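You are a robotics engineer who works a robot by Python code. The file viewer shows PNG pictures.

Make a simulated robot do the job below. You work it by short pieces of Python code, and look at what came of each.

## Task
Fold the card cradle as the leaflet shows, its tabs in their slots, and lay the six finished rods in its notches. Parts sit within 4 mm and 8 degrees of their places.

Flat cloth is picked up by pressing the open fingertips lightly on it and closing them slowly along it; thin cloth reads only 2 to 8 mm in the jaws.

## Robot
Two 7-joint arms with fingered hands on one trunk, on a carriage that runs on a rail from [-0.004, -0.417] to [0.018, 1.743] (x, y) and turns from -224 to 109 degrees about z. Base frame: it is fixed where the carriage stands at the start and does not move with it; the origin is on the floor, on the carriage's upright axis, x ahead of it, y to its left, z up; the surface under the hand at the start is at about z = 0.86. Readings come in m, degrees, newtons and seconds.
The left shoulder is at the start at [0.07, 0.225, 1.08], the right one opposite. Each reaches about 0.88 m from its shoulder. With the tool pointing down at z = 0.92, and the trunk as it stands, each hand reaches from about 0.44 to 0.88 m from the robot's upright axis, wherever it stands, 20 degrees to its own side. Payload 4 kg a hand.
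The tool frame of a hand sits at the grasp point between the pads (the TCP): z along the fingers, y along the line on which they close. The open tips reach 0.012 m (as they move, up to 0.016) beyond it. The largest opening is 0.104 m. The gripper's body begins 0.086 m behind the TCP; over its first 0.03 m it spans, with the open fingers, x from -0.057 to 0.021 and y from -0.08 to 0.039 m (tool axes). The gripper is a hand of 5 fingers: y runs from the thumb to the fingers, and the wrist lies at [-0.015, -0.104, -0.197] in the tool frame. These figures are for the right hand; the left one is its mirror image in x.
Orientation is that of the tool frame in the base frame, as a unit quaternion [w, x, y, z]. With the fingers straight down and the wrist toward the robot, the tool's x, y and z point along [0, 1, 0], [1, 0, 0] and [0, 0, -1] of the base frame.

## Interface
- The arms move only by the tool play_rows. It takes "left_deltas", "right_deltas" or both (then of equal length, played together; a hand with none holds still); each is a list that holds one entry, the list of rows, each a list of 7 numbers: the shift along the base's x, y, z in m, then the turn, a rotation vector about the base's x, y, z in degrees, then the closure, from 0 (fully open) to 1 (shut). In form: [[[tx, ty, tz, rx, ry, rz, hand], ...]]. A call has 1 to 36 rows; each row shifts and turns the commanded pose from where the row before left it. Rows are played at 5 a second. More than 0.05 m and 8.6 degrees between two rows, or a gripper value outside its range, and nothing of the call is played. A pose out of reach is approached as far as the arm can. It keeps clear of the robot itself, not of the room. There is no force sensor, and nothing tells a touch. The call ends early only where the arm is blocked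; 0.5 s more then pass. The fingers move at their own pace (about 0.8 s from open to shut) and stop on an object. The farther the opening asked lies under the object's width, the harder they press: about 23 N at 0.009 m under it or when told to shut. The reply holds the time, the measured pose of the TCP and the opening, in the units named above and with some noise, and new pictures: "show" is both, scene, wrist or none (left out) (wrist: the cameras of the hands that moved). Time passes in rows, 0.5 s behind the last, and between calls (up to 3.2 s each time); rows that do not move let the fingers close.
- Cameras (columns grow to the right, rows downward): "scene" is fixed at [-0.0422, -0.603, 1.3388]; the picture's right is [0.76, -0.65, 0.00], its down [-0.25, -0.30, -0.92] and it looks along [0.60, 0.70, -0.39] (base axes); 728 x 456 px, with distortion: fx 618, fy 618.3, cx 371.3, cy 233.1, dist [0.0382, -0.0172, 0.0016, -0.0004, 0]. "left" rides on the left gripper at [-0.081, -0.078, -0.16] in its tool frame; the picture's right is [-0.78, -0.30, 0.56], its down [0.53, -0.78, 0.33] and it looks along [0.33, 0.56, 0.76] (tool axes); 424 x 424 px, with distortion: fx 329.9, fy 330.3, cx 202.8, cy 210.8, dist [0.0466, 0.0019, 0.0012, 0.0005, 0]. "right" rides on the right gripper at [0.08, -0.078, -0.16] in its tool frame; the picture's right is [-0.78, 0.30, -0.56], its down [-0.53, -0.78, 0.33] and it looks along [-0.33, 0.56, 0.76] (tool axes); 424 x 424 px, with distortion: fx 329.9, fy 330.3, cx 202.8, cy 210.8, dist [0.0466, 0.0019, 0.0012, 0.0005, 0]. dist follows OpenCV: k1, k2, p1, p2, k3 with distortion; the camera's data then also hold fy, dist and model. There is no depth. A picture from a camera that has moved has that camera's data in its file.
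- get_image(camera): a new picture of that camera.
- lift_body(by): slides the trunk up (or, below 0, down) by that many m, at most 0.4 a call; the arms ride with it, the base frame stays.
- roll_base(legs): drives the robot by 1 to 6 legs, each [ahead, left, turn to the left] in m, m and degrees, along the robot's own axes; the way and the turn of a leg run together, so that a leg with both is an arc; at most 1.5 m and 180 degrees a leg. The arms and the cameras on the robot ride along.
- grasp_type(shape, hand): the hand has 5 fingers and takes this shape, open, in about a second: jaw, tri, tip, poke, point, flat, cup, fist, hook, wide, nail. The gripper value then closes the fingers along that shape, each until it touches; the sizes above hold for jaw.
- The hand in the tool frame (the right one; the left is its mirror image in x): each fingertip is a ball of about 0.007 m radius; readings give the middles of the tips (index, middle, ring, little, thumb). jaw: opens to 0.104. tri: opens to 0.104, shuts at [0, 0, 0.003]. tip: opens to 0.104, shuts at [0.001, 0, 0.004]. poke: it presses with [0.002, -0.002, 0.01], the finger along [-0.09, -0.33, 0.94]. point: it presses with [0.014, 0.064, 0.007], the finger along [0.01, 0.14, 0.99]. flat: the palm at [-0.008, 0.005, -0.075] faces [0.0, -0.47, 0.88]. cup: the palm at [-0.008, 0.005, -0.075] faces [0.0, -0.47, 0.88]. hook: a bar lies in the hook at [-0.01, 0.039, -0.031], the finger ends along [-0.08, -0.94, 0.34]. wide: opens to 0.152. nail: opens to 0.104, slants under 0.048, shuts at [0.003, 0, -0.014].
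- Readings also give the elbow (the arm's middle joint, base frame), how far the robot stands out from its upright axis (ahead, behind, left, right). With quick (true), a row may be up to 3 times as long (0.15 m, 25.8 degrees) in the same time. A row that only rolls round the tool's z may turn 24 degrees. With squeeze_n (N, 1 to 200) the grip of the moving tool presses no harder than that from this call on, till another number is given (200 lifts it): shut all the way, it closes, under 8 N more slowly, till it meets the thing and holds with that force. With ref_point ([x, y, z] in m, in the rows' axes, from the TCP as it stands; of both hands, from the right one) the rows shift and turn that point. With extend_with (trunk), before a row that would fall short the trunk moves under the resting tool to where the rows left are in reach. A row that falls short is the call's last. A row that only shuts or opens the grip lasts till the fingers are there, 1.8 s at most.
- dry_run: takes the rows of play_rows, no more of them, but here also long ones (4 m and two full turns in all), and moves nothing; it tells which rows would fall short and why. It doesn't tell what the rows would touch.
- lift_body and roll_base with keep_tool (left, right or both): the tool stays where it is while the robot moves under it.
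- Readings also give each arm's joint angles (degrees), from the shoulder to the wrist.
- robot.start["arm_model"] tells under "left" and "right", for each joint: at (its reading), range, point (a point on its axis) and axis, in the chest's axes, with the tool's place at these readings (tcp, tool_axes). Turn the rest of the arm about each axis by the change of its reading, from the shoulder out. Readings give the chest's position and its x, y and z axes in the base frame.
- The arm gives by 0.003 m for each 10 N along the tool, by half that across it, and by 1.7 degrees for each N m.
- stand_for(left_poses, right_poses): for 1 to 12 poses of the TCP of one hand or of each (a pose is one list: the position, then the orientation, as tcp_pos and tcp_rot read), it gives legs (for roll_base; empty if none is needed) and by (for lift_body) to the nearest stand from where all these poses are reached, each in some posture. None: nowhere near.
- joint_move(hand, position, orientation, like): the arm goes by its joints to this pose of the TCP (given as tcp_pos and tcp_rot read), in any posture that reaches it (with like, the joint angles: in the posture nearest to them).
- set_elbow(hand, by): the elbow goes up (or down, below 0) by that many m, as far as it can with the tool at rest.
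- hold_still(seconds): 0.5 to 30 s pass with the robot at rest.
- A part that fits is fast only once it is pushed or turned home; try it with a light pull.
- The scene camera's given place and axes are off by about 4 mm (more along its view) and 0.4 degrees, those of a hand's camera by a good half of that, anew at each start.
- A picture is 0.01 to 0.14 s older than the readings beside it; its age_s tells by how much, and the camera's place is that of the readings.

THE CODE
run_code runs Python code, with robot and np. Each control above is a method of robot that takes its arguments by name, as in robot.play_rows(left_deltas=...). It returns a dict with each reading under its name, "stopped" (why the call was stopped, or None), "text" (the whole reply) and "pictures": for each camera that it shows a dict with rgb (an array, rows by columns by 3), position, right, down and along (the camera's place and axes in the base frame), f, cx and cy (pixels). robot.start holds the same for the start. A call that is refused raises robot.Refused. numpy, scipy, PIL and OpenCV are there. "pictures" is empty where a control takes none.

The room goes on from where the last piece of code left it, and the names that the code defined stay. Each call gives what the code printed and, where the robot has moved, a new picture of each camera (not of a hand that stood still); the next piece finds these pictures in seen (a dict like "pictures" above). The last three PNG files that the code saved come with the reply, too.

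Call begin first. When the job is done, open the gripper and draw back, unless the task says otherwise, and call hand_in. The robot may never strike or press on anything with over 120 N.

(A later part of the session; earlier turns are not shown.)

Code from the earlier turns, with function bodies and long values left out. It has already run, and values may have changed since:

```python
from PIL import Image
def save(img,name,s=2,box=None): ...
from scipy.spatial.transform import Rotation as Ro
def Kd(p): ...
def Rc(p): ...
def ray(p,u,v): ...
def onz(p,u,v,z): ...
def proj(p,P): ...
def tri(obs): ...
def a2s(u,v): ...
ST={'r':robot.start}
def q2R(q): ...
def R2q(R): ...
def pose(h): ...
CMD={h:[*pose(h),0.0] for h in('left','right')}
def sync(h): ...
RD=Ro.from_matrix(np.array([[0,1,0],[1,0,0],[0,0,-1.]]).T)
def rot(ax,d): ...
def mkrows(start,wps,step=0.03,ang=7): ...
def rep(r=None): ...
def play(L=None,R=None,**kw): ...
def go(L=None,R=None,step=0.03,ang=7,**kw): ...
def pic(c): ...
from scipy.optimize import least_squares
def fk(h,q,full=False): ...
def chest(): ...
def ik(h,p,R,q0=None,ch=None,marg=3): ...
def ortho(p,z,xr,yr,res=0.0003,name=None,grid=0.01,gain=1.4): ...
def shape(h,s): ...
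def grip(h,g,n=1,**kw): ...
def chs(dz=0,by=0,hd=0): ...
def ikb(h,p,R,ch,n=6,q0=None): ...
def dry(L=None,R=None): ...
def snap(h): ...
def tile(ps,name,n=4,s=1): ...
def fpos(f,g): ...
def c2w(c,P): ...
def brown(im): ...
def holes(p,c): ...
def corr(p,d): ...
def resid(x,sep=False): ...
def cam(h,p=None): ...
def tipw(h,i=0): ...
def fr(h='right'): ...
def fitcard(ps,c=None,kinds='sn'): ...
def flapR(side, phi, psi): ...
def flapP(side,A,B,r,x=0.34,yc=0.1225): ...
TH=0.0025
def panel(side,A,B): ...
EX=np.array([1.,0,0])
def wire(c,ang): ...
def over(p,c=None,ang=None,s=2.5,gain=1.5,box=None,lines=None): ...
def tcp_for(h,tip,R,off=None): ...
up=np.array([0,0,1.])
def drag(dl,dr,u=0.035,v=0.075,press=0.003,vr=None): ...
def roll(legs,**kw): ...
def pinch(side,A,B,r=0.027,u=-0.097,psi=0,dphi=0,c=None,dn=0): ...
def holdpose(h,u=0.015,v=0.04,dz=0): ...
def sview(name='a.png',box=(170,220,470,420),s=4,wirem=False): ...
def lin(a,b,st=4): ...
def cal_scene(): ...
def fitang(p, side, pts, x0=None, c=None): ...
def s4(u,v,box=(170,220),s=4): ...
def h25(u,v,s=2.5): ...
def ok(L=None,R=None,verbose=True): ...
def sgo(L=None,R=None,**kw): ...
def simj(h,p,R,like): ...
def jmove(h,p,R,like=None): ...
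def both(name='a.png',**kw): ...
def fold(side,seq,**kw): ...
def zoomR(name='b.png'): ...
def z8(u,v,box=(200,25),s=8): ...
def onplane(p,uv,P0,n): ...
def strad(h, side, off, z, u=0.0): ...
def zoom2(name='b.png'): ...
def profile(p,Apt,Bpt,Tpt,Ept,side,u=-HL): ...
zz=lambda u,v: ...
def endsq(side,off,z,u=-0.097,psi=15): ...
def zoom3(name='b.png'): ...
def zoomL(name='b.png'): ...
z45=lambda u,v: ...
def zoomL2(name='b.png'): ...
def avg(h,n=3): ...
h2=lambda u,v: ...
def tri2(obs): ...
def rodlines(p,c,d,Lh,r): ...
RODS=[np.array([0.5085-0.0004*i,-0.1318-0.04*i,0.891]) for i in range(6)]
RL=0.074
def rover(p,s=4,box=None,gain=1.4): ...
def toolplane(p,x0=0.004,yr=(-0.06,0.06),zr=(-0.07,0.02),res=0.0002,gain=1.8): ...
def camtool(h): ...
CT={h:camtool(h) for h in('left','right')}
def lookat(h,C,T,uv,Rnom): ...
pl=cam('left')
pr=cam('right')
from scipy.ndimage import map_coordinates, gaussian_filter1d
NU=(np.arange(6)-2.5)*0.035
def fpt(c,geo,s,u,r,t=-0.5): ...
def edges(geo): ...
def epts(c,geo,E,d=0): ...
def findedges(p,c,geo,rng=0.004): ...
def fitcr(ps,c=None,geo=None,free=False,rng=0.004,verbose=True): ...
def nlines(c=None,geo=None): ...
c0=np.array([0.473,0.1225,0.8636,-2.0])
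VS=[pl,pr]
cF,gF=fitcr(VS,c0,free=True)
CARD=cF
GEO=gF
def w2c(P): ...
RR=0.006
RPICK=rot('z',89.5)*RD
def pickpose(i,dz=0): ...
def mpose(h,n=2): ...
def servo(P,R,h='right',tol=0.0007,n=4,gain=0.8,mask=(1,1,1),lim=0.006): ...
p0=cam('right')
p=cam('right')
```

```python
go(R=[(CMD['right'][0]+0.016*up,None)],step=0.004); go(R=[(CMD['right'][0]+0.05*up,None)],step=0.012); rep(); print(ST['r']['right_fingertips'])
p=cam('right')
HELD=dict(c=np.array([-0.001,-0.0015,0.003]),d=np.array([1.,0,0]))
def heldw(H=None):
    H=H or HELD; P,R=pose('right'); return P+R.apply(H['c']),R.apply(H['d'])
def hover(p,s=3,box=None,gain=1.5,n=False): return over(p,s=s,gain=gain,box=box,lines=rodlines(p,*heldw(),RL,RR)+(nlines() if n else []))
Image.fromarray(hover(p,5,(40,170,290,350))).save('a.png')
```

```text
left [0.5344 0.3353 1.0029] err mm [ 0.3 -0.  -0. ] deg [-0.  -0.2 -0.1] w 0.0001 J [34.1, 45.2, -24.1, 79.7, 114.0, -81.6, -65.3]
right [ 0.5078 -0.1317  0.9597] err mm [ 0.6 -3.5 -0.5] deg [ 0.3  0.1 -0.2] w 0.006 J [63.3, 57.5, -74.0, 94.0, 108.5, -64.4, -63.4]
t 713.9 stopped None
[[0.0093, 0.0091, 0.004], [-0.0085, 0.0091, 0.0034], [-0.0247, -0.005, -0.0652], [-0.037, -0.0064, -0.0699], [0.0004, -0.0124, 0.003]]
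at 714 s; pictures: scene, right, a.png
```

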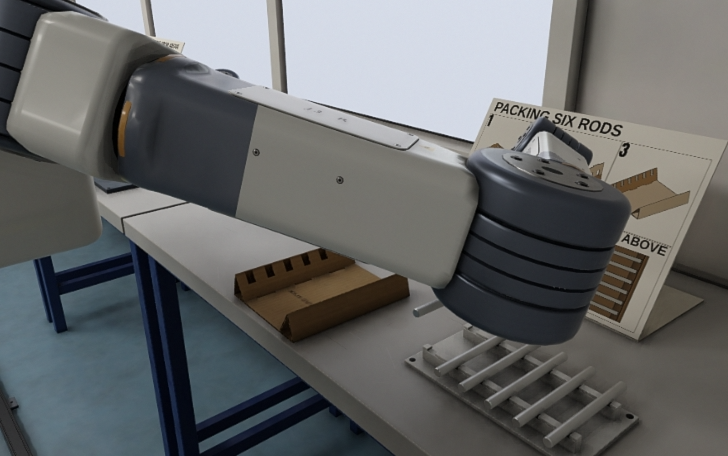

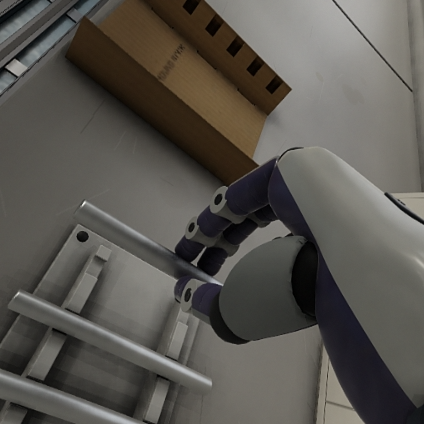

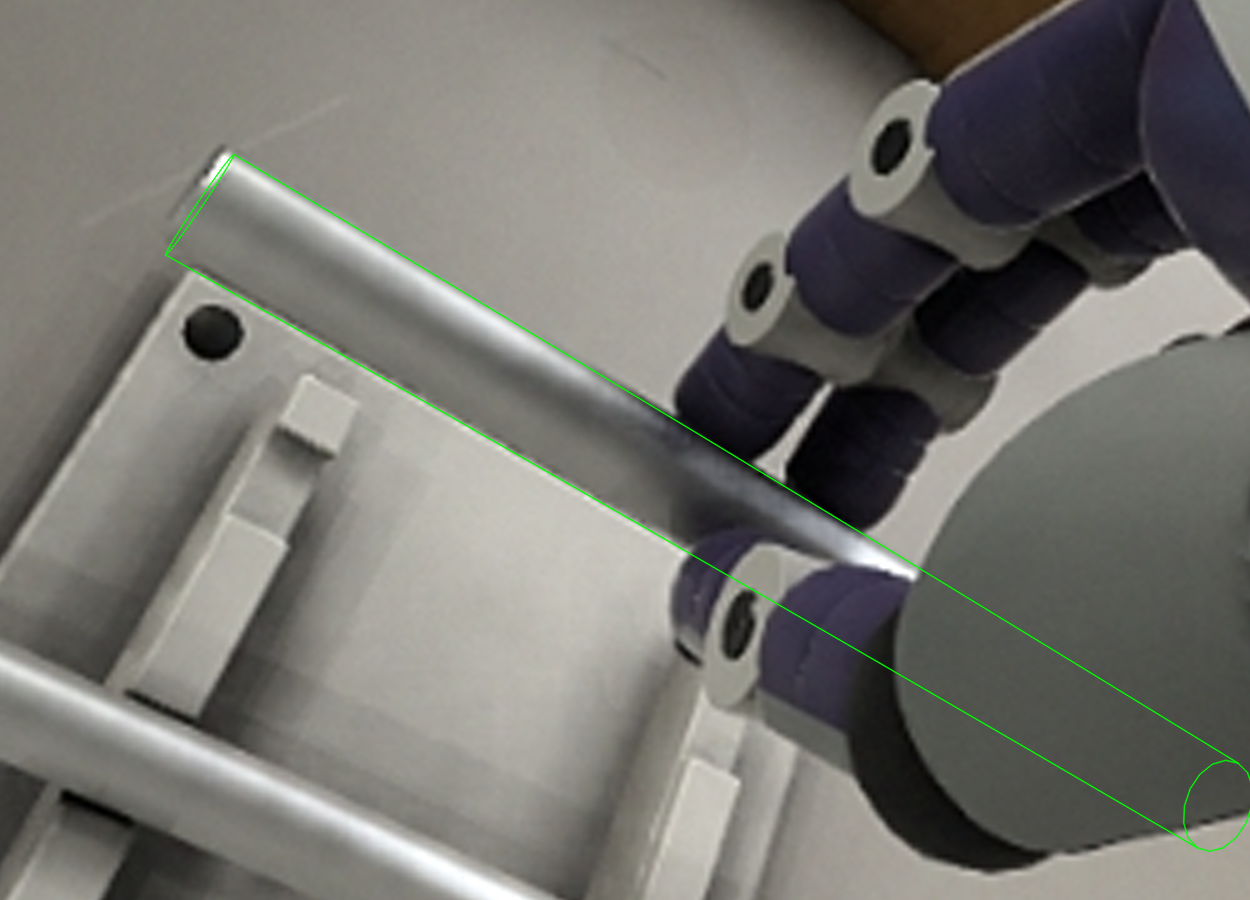

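```python
HELD['c']=np.array([-0.0005,-0.0015,0.003])
def placepose(k,dz=0,H=None):
    H=H or HELD; R=rot('z',CARD[3])*RD
    # turn so that the held rod lies along the cradle's v
    d=R.apply(H['d']); v=rot('z',CARD[3]).apply([0,1,0]); R=Ro.from_rotvec(np.cross(d,v))*R
    return c2w(CARD,[NU[k],-0.0005,0.0265+dz])-R.apply(H['c']),R
P,R=placepose(0,0.035)
print(ok(R=[(np.array([0.49,-0.03,0.98]),rot('z',55)*RD),(P+0.04*up,R),(P,R),placepose(0)]))
sgo(R=[(np.array([0.49,-0.03,0.98]),rot('z',55)*RD),(P+0.04*up,R),(P,R)],step=0.02,ang=6); servo(P,R); rep()
pr=cam('right'); pl=cam('left')
Image.fromarray(hover(pr,3.4,(0,60,330,424),n=True)).save('a.png'); Image.fromarray(hover(pl,5,(220,40,424,300),n=True)).save('b.png')
```

```text
True
servo 2 [-0.6 -0.1 -0.2] [ 0.2 -0.  -0.1] cmd off [-1.4  4.1  0.2]
left [0.5344 0.3355 1.0029] err mm [ 0.3  0.2 -0. ] deg [-0.  -0.2 -0.1] w 0.0001 J [34.2, 45.3, -24.0, 79.9, 114.0, -81.7, -65.0]
right [0.3866 0.127  0.9279] err mm [ 0.8 -4.1 -0.4] deg [ 0.2 -0.  -0.1] w 0.0047 J [52.4, 14.8, -88.1, 121.9, 16.7, -108.3, 95.4]
t 719.3 stopped None
at 719 s; pictures: scene, right, a.png, b.png
```

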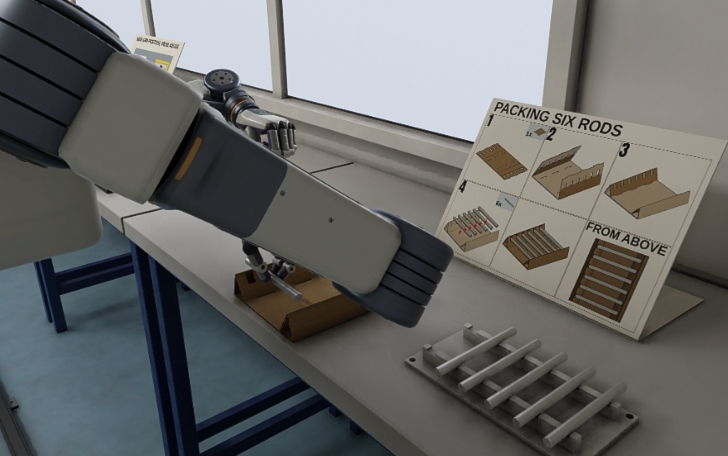

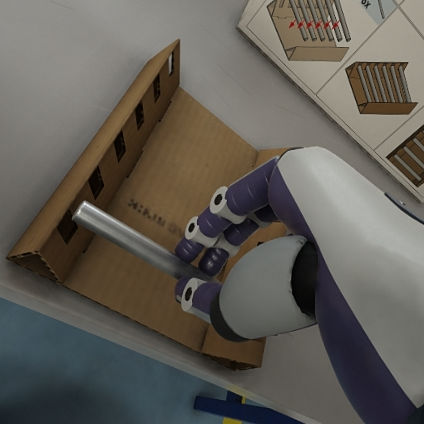

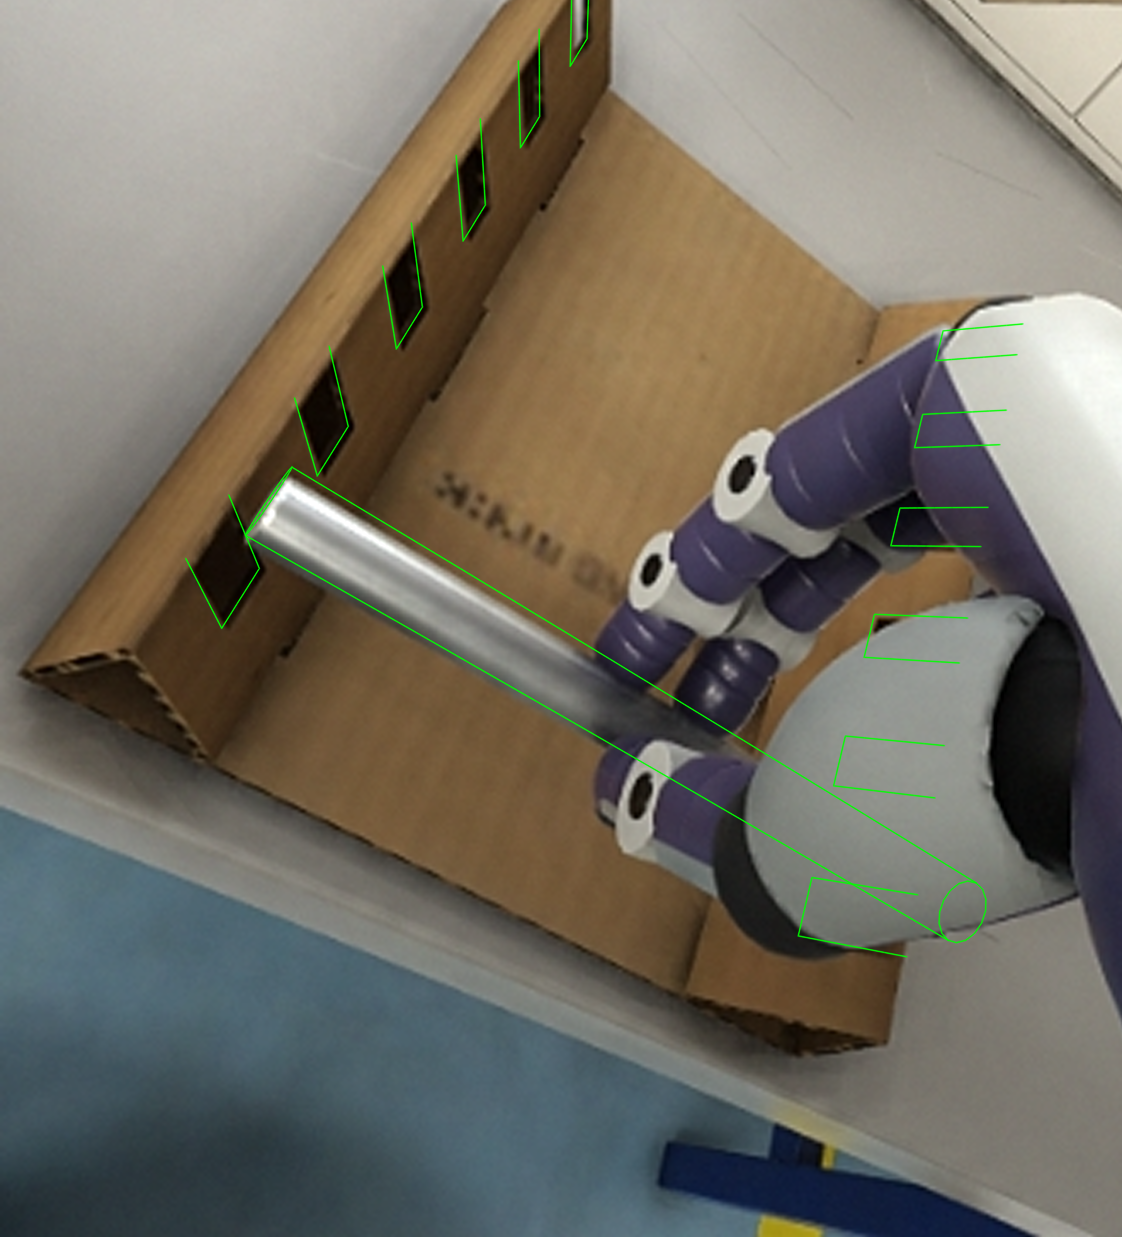

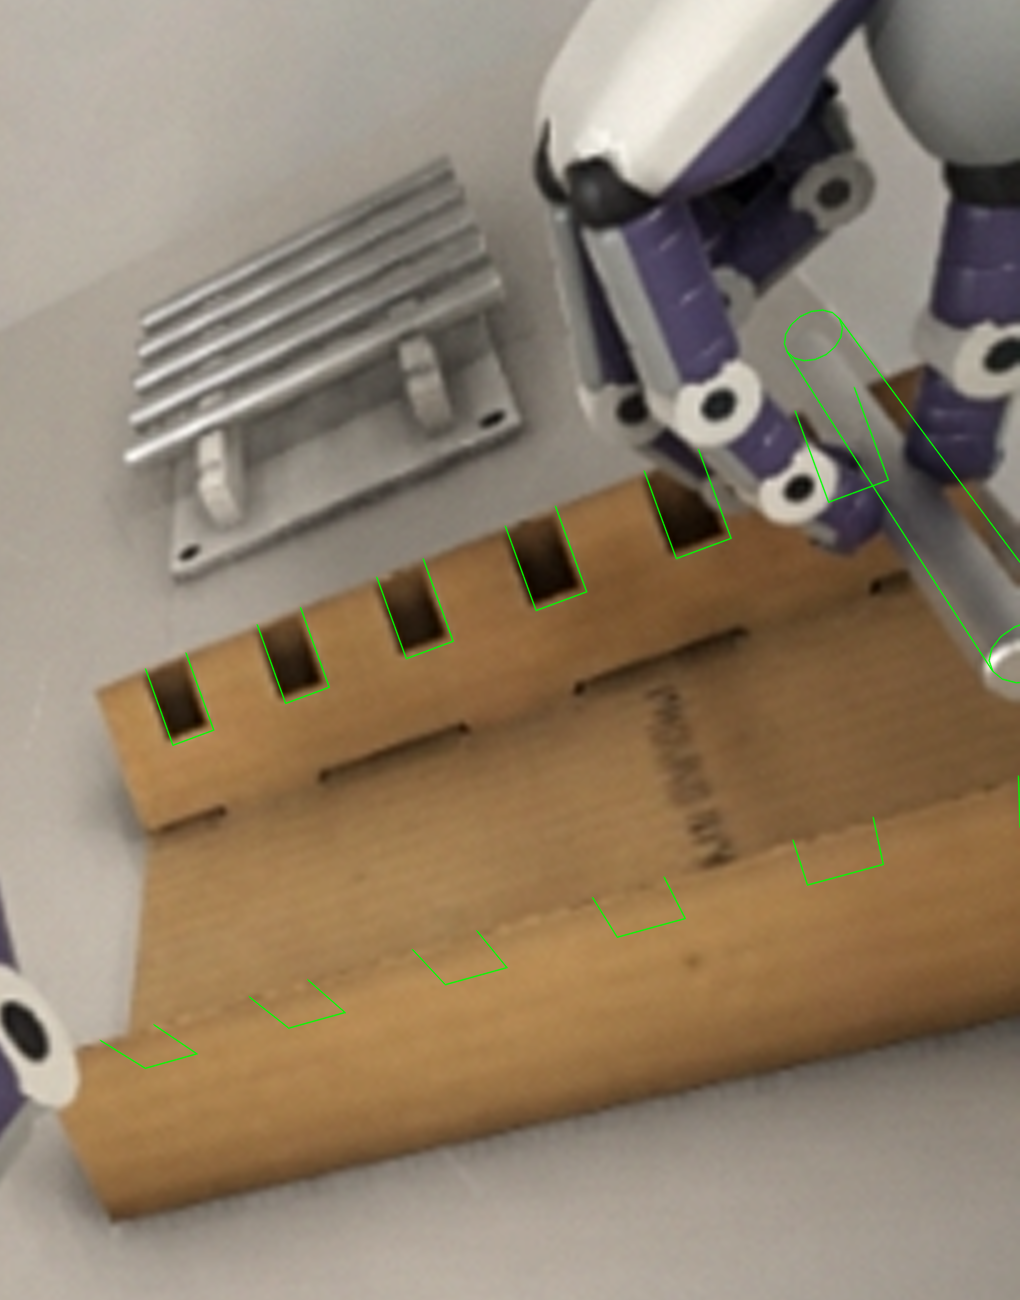

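```python
HELD['c']=np.array([-0.0005,-0.0015,0.0055])
P,R=placepose(0,0.006)
go(R=[(CMD['right'][0]+np.array([0,0,P[2]-pose('right')[0][2]]),None)],step=0.005); servo(P,R,n=2); rep(); print(ST['r']['right_fingertips'])
pr=cam('right'); pl=cam('left')
Image.fromarray(hover(pr,4.5,(0,120,270,400),n=True)).save('a.png'); Image.fromarray(hover(pl,8,(320,70,424,230),n=True)).save('b.png')
```

```text
servo 1 [0.6 0.8 0.7] [ 0.2 -0.  -0.1] cmd off [-0.4  2.8  1.4]
left [0.5344 0.3354 1.0029] err mm [ 0.3  0.1 -0. ] deg [-0.  -0.2 -0.1] w 0.0001 J [34.2, 45.3, -24.0, 79.9, 114.0, -81.7, -65.0]
right [0.3878 0.1279 0.9023] err mm [ 1.  -2.  -0.7] deg [ 0.2 -0.  -0.1] w 0.0047 J [50.3, 15.3, -90.2, 119.3, 13.8, -105.0, 95.7]
t 722.0 stopped None
[[0.0093, 0.0091, 0.004], [-0.0085, 0.0091, 0.0034], [-0.0249, -0.0036, -0.0659], [-0.037, -0.0064, -0.0699], [-0.0005, -0.0105, 0.0039]]
at 722 s; pictures: scene, right, a.png, b.png
```

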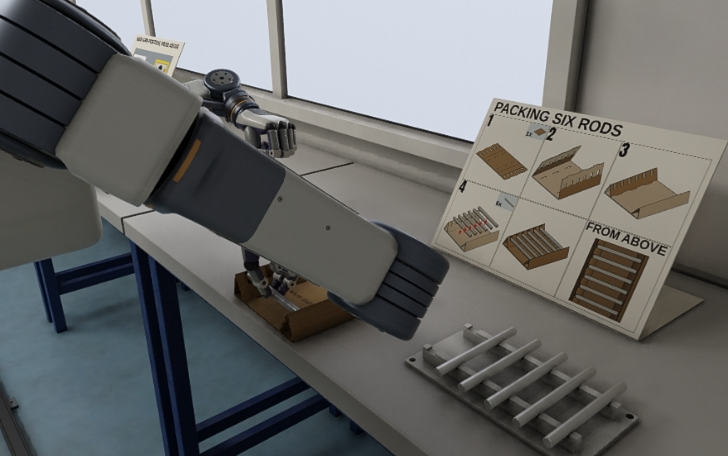

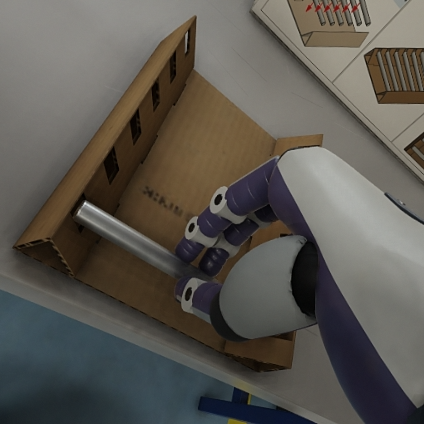

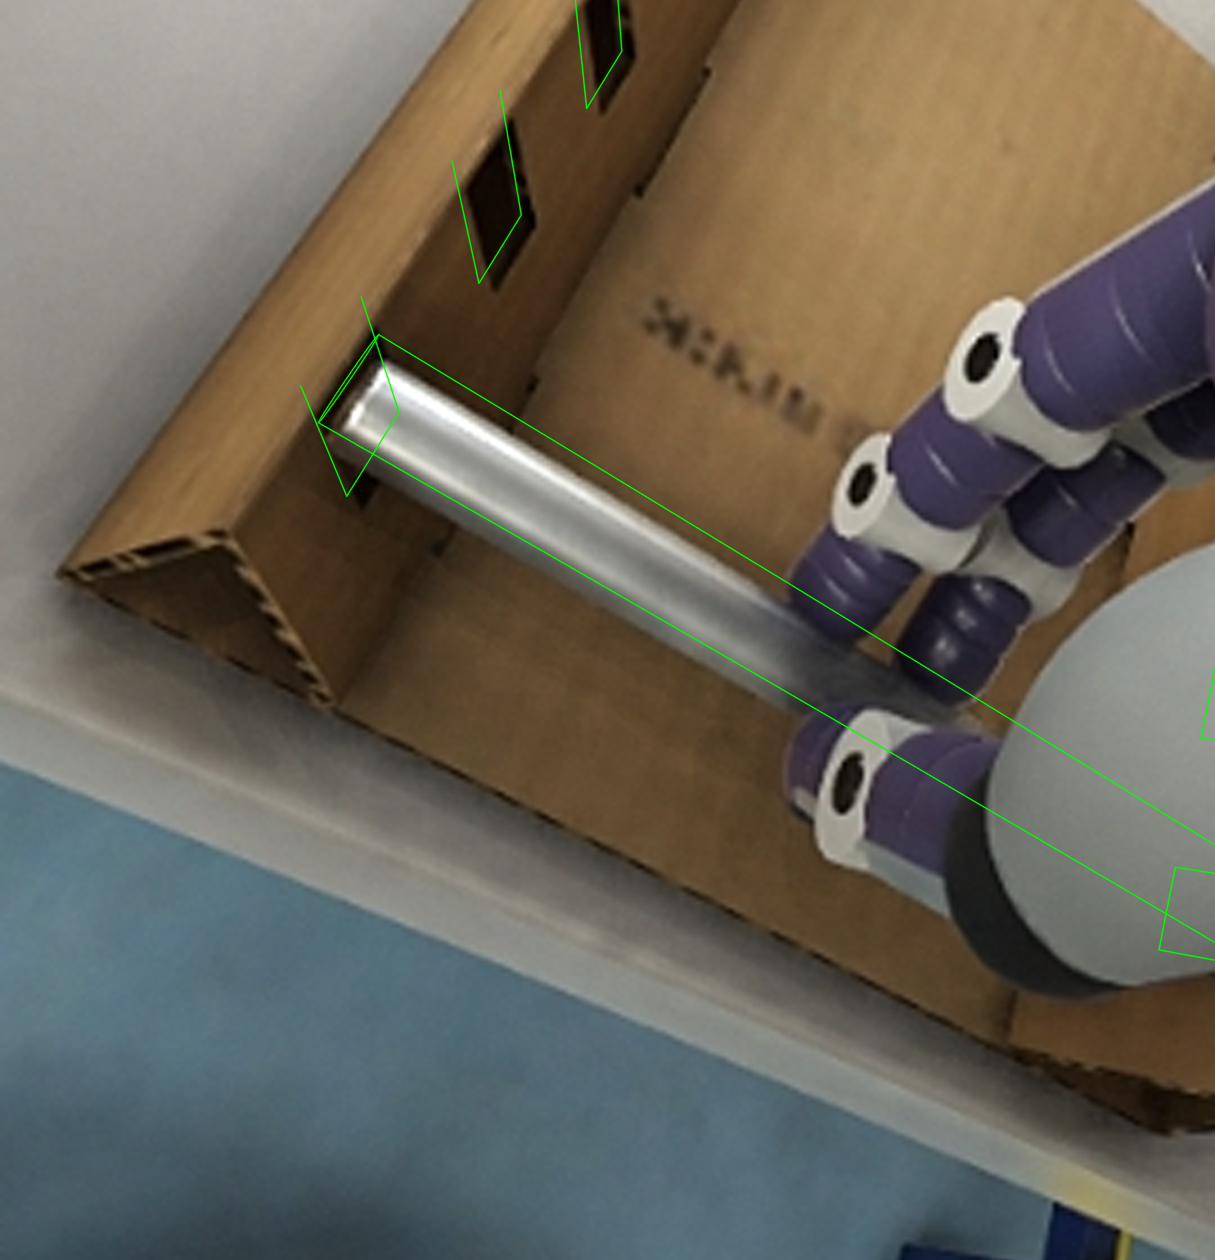

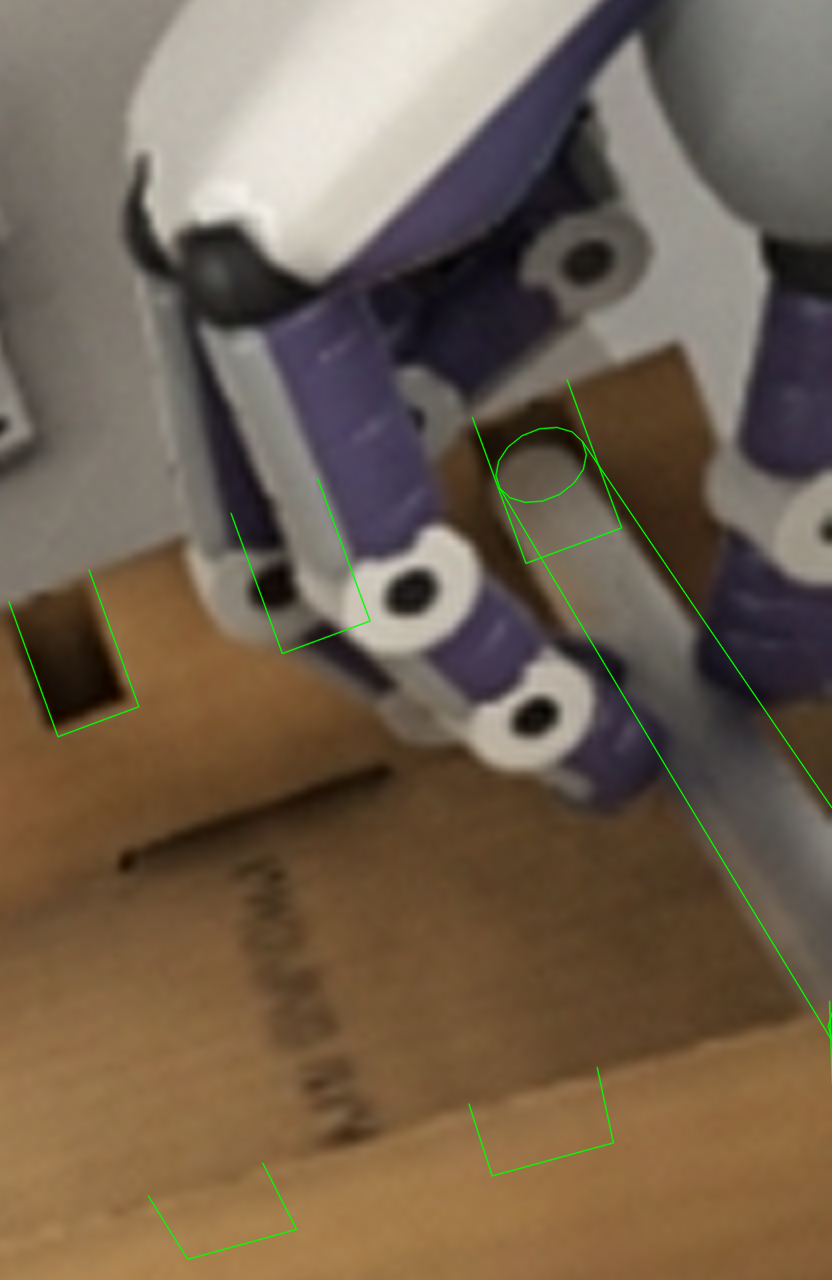

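```python
def look(h):
    r=robot.get_image(camera=h); p=cam(h,r['pictures'][h])
    if h+'_tcp_pos' in r: ST['r']={**ST['r'],**{k:v for k,v in r.items() if k not in('pictures','text','stopped')}}
    return p
print(robot.get_image(camera='right').keys())
def toolof(p):
    cp,cR=CT['right']; R=Ro.from_matrix(Rc(p)@cR.T); return np.array(p['position'])-R.apply(cp),R
r=robot.hold_still(seconds=0.5); ST['r']=r; rep()
pr=look('right'); pl=look('left'); print(toolof(pr)[0],pose('right')[0])
c1=fitcr([pr]); c2=fitcr([pl]); c3=fitcr([pr,pl])
def heldw(p=None,H=None):
    H=H or HELD; P,R=toolof(p) if p is not None and p['h']=='right' else pose('right'); return P+R.apply(H['c']),R.apply(H['d'])
def hover(p,s=3,box=None,gain=1.5,n=False): return over(p,s=s,gain=gain,box=box,lines=rodlines(p,*heldw(p),RL,RR)+(nlines() if n else []))
Image.fromarray(hover(pr,4.5,(0,120,270,400),n=True)).save('a.png'); Image.fromarray(hover(pl,8,(320,70,424,230),n=True)).save('b.png')
```

```text
dict_keys(['stopped', 'text', 'taken', 'pictures'])
left [0.5344 0.3354 1.0029] err mm [ 0.3  0.1 -0. ] deg [-0.  -0.2 -0.1] w 0.0001 J [34.2, 45.3, -24.0, 79.9, 114.0, -81.7, -65.0]
right [0.3877 0.1279 0.9022] err mm [ 0.9 -2.  -0.8] deg [ 0.2 -0.  -0.1] w 0.0047 J [50.3, 15.3, -90.2, 119.3, 13.8, -105.0, 95.7]
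t 722.5 stopped None
[0.3849 0.1257 0.9006] [0.3877 0.1279 0.9022]
cradle [ 0.472   0.121   0.8636 -3.001 ] [(6, 28)] med 0.22 
cradle [ 0.4742  0.1196  0.8636 -2.5865] [(36, 0)] med 0.2 
cradle [ 0.4751  0.1228  0.8636 -3.3397] [(0, 29), (39, 0)] med 0.24
at 723 s; pictures: scene, a.png, b.png
```

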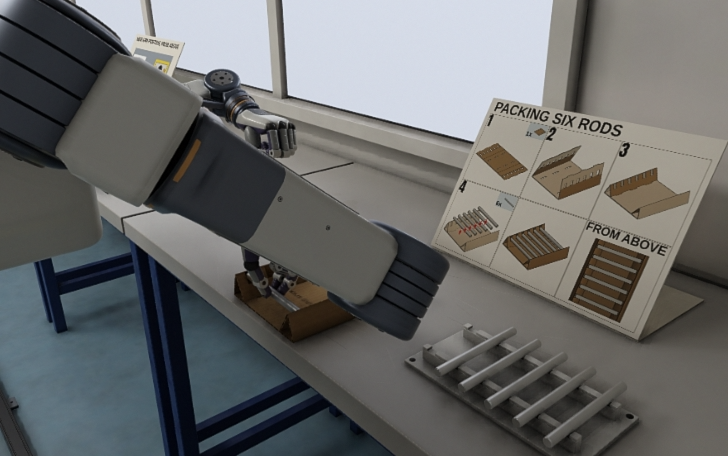

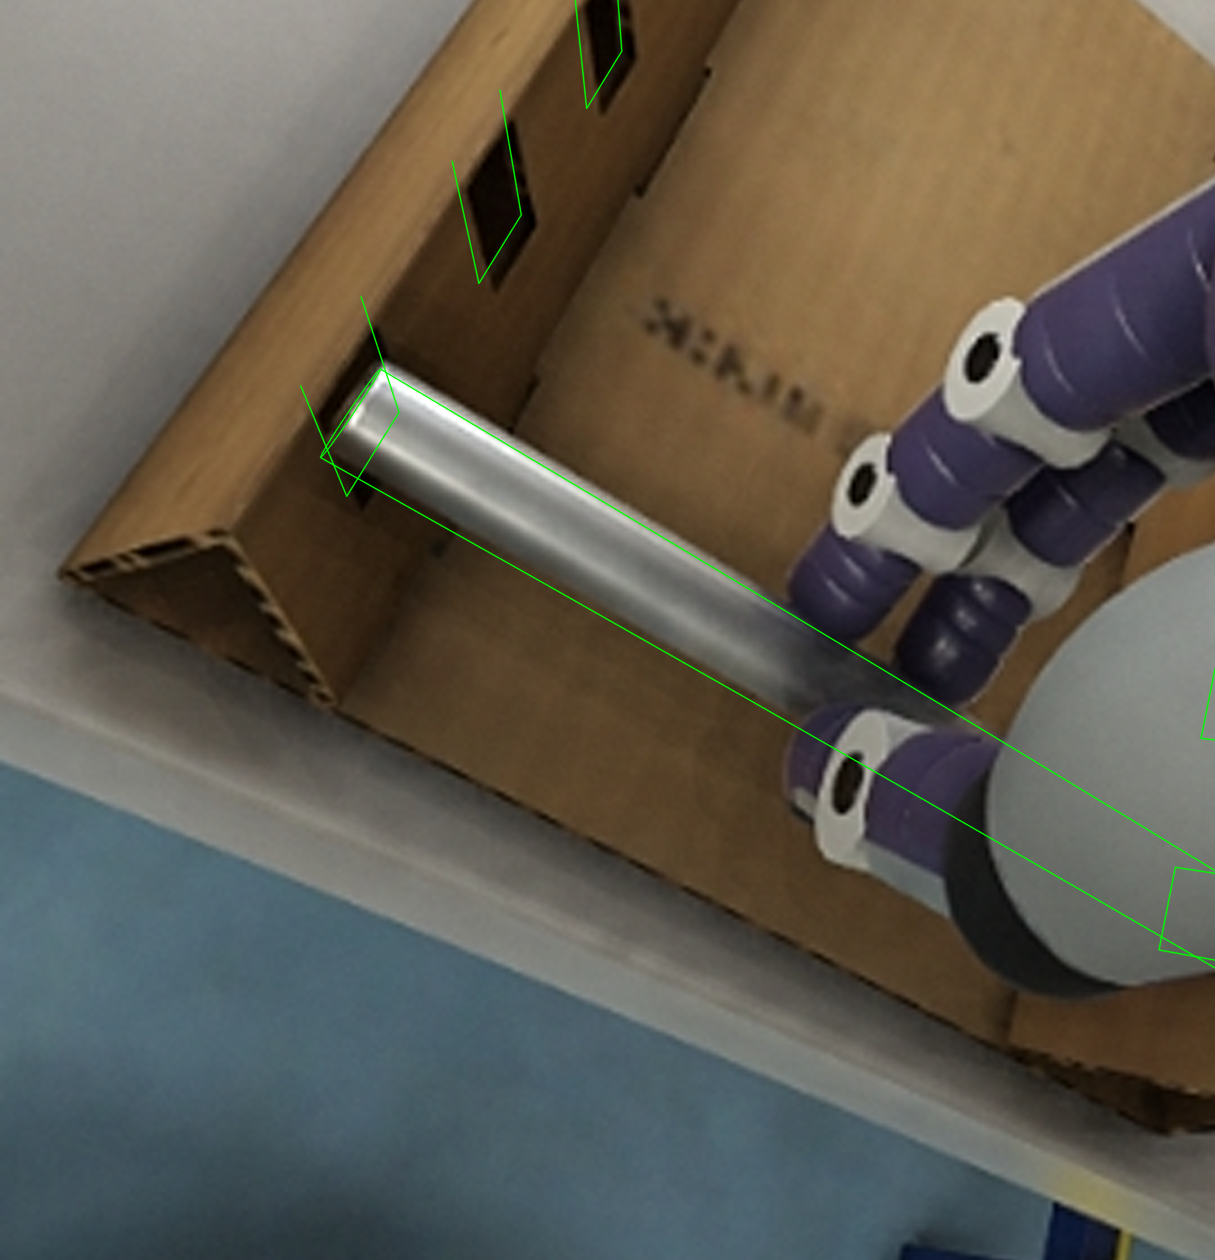

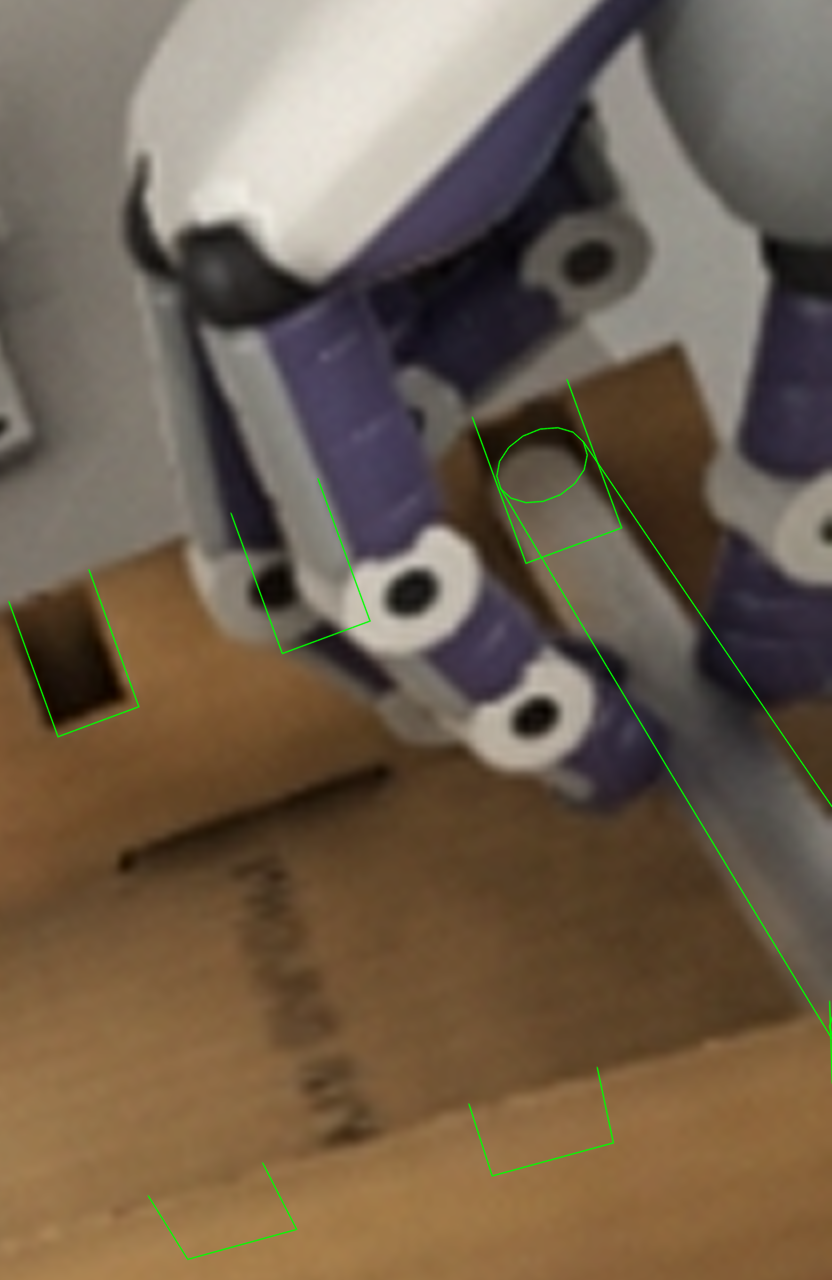

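```python
def incr(P,c): return rot('z',-c[3]).apply(np.array(P)-c[:3])
HELD['c']=np.array([-0.0008,-0.0012,0.0055])
c,d=heldw(pr); print('rod centre',incr(c,c1)*1000,'left end',incr(c+RL*d,c1)*1000,'right end',incr(c-RL*d,c1)*1000)
print('c3:',incr(c,c3)*1000)
Image.fromarray(over(pr,s=9,gain=1.8,box=(40,150,150,260),lines=rodlines(pr,c,d,RL,RR)+nlines(c1))).save('a.png')
```

```text
rod centre [-88.3533  -0.6148  31.5455] left end [-88.7459  73.3839  31.7504] right end [-87.9608 -74.6134  31.3406]
c3: [-91.4099  -3.0935  31.5455]
at 723 s; pictures: a.png
```

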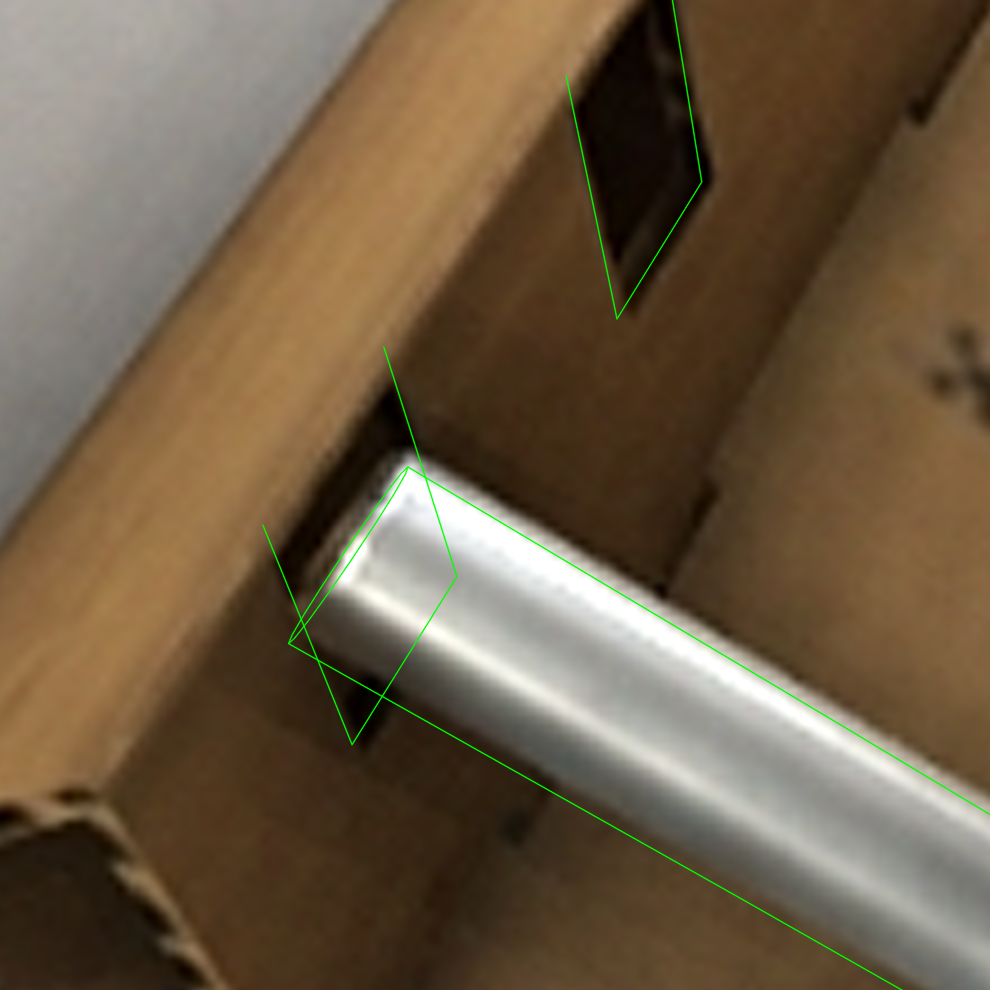

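```python
go(R=[(CMD['right'][0]-0.0055*up,None)],step=0.002); rep(); print(ST['r']['right_fingertips'])
pr=look('right'); pl=look('left'); c1=fitcr([pr],c1); c,d=heldw(pr); print('rod centre',incr(c,c1)*1000)
a=over(pr,s=9,gain=1.8,box=(40,150,150,260),lines=rodlines(pr,c,d,RL,RR)+nlines(c1)); b=over(pl,s=9,gain=1.6,box=(324,90,424,200),lines=[])
Image.fromarray(np.hstack([a,b])).save('a.png')
```

```text
left [0.5342 0.3355 1.003 ] err mm [0.1 0.2 0.1] deg [-0.  -0.2 -0.1] w 0.0001 J [34.2, 45.3, -24.0, 79.9, 114.0, -81.7, -65.0]
right [0.3859 0.1255 0.898 ] err mm [-0.9 -4.4  0.5] deg [ 0.2 -0.1 -0.1] w 0.0048 J [49.9, 15.8, -90.5, 119.3, 13.1, -104.5, 95.8]
t 723.4 stopped None
[[0.0093, 0.0091, 0.004], [-0.0085, 0.0091, 0.0034], [-0.0249, -0.0036, -0.0659], [-0.037, -0.0064, -0.0699], [-0.0005, -0.0105, 0.0039]]
cradle [ 0.473   0.1218  0.8636 -2.6736] [(6, 39)] med 0.21 
rod centre [-88.4527  -1.7679  27.4102]
at 723 s; pictures: scene, right, a.png
```

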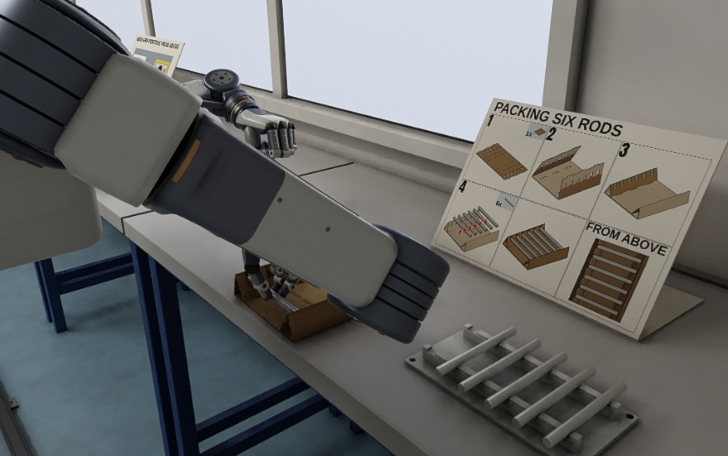

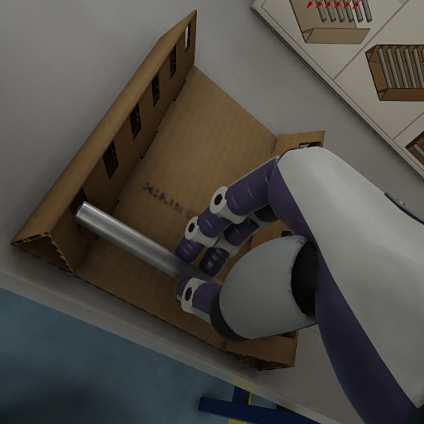

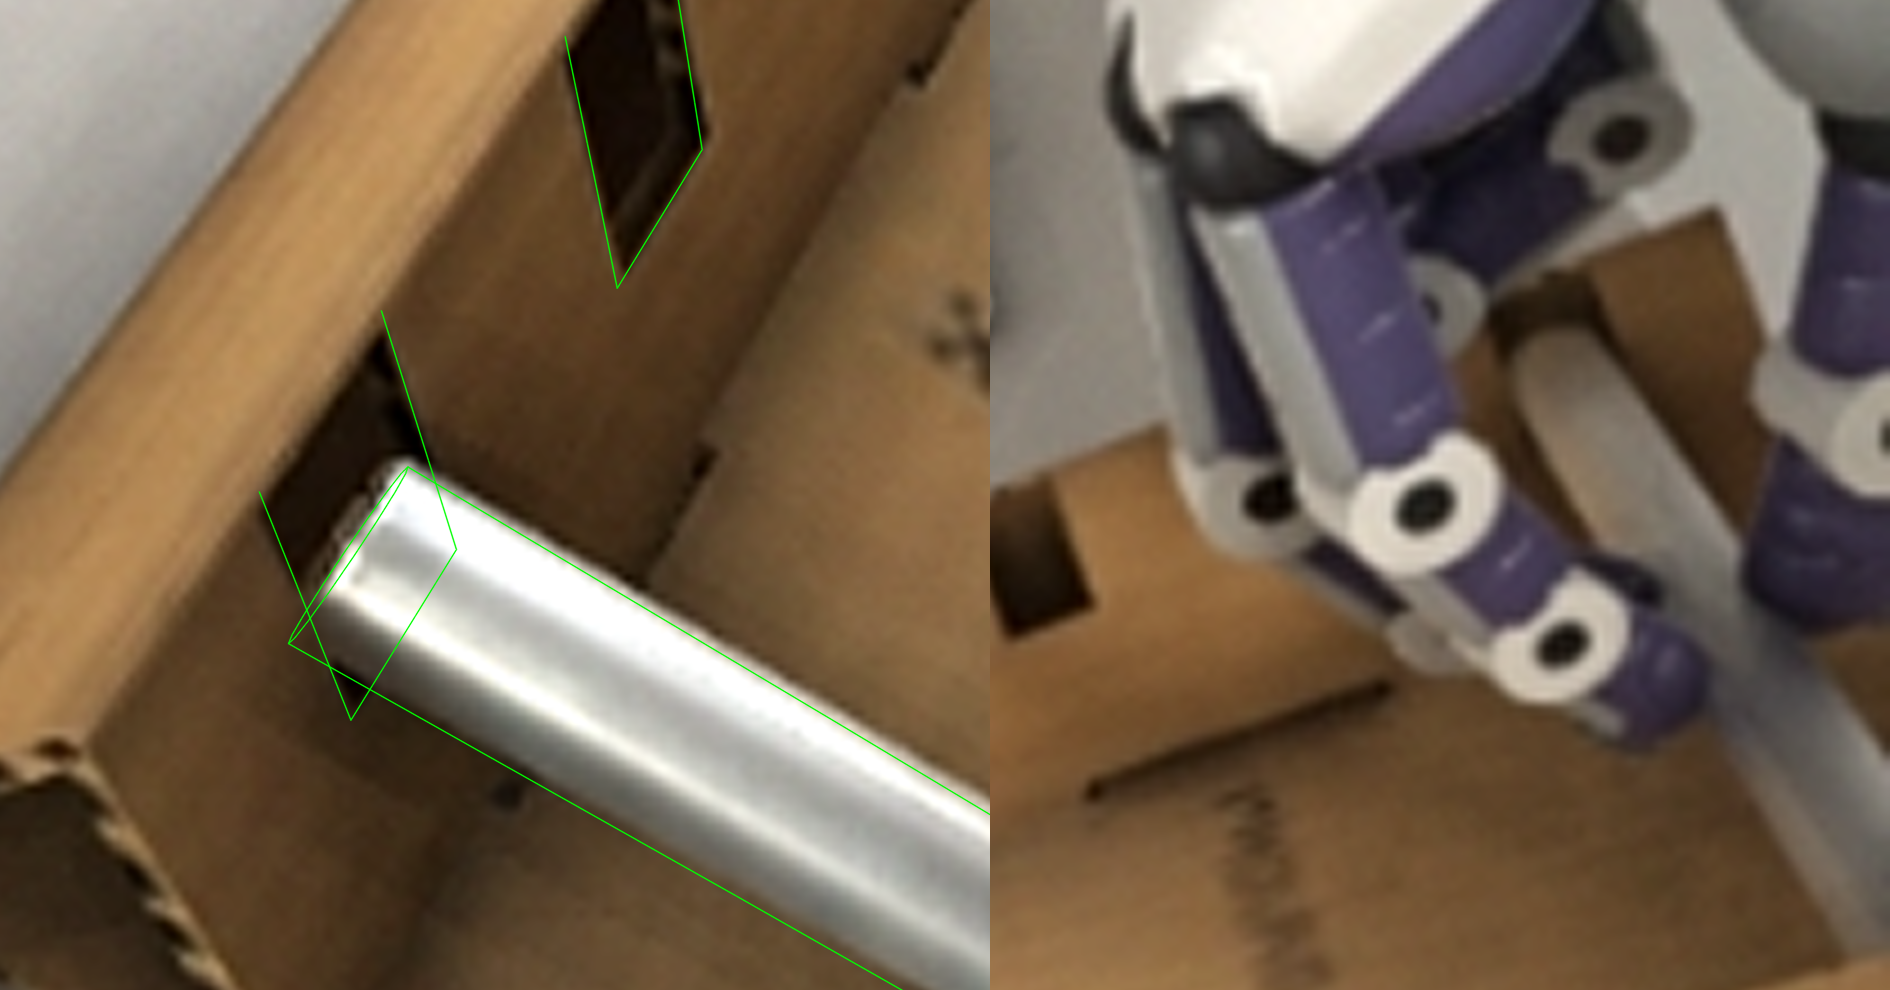

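```python
go(R=[(CMD['right'][0]+np.array([0,0.0008,-0.0012]),None,None,1),(None,None,None,1)])
go(R=[(None,None,0.88,1),(None,None,0.79,3),(None,None,0.79,1)]); rep()
p1=look('right')
go(R=[(CMD['right'][0]+0.018*up,None)],step=0.006); go(R=[(CMD['right'][0]+0.04*up,None)],step=0.02); rep()
pr=look('right'); pl=look('left'); c1=fitcr([pr],c1); c2=fitcr([pl],c1)
def seat(k,c=None,v=-0.0005,z=0.0265): return c2w(CARD if c is None else c,[NU[k],v,z]),rot('z',(CARD if c is None else c)[3]).apply([0,1,0])
a=over(p1,s=4,gain=1.6,box=(20,140,250,380),lines=[]); b=over(pr,s=4,gain=1.6,box=(0,184,280,424),lines=rodlines(pr,*seat(0,c1),RL,RR))
Image.fromarray(np.hstack([a,b])).save('a.png'); Image.fromarray(over(pl,s=6,gain=1.6,box=(224,70,424,260),lines=rodlines(pl,*seat(0,c2),RL,RR))).save('b.png')
```

```text
left [0.5343 0.3355 1.003 ] err mm [0.2 0.2 0.1] deg [ 0.1 -0.2 -0.2] w 0.0001 J [34.2, 45.3, -24.0, 79.9, 114.0, -81.7, -65.0]
right [0.385  0.1266 0.8943] err mm [-1.8 -4.1 -2. ] deg [ 0.2 -0.  -0.1] w 0.0216 J [49.7, 15.6, -90.7, 118.9, 12.9, -104.2, 95.9]
t 725.9 stopped None
left [0.5343 0.3355 1.0029] err mm [ 0.2  0.2 -0. ] deg [ 0.1 -0.1 -0.3] w 0.0001 J [34.3, 45.3, -24.0, 80.0, 114.0, -81.7, -64.9]
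right [0.3852 0.13   0.9521] err mm [-1.6 -0.7 -2.2] deg [ 0.2 -0.1 -0.1] w 0.0216 J [53.5, 13.6, -85.2, 123.8, 18.9, -111.9, 94.2]
t 728.1 stopped None
cradle [ 0.4731  0.1232  0.8636 -2.5812] [(9, 45)] med 0.16 
cradle [ 0.4741  0.1195  0.8636 -2.5748] [(44, 0)] med 0.18
at 728 s; pictures: scene, right, b.png
```

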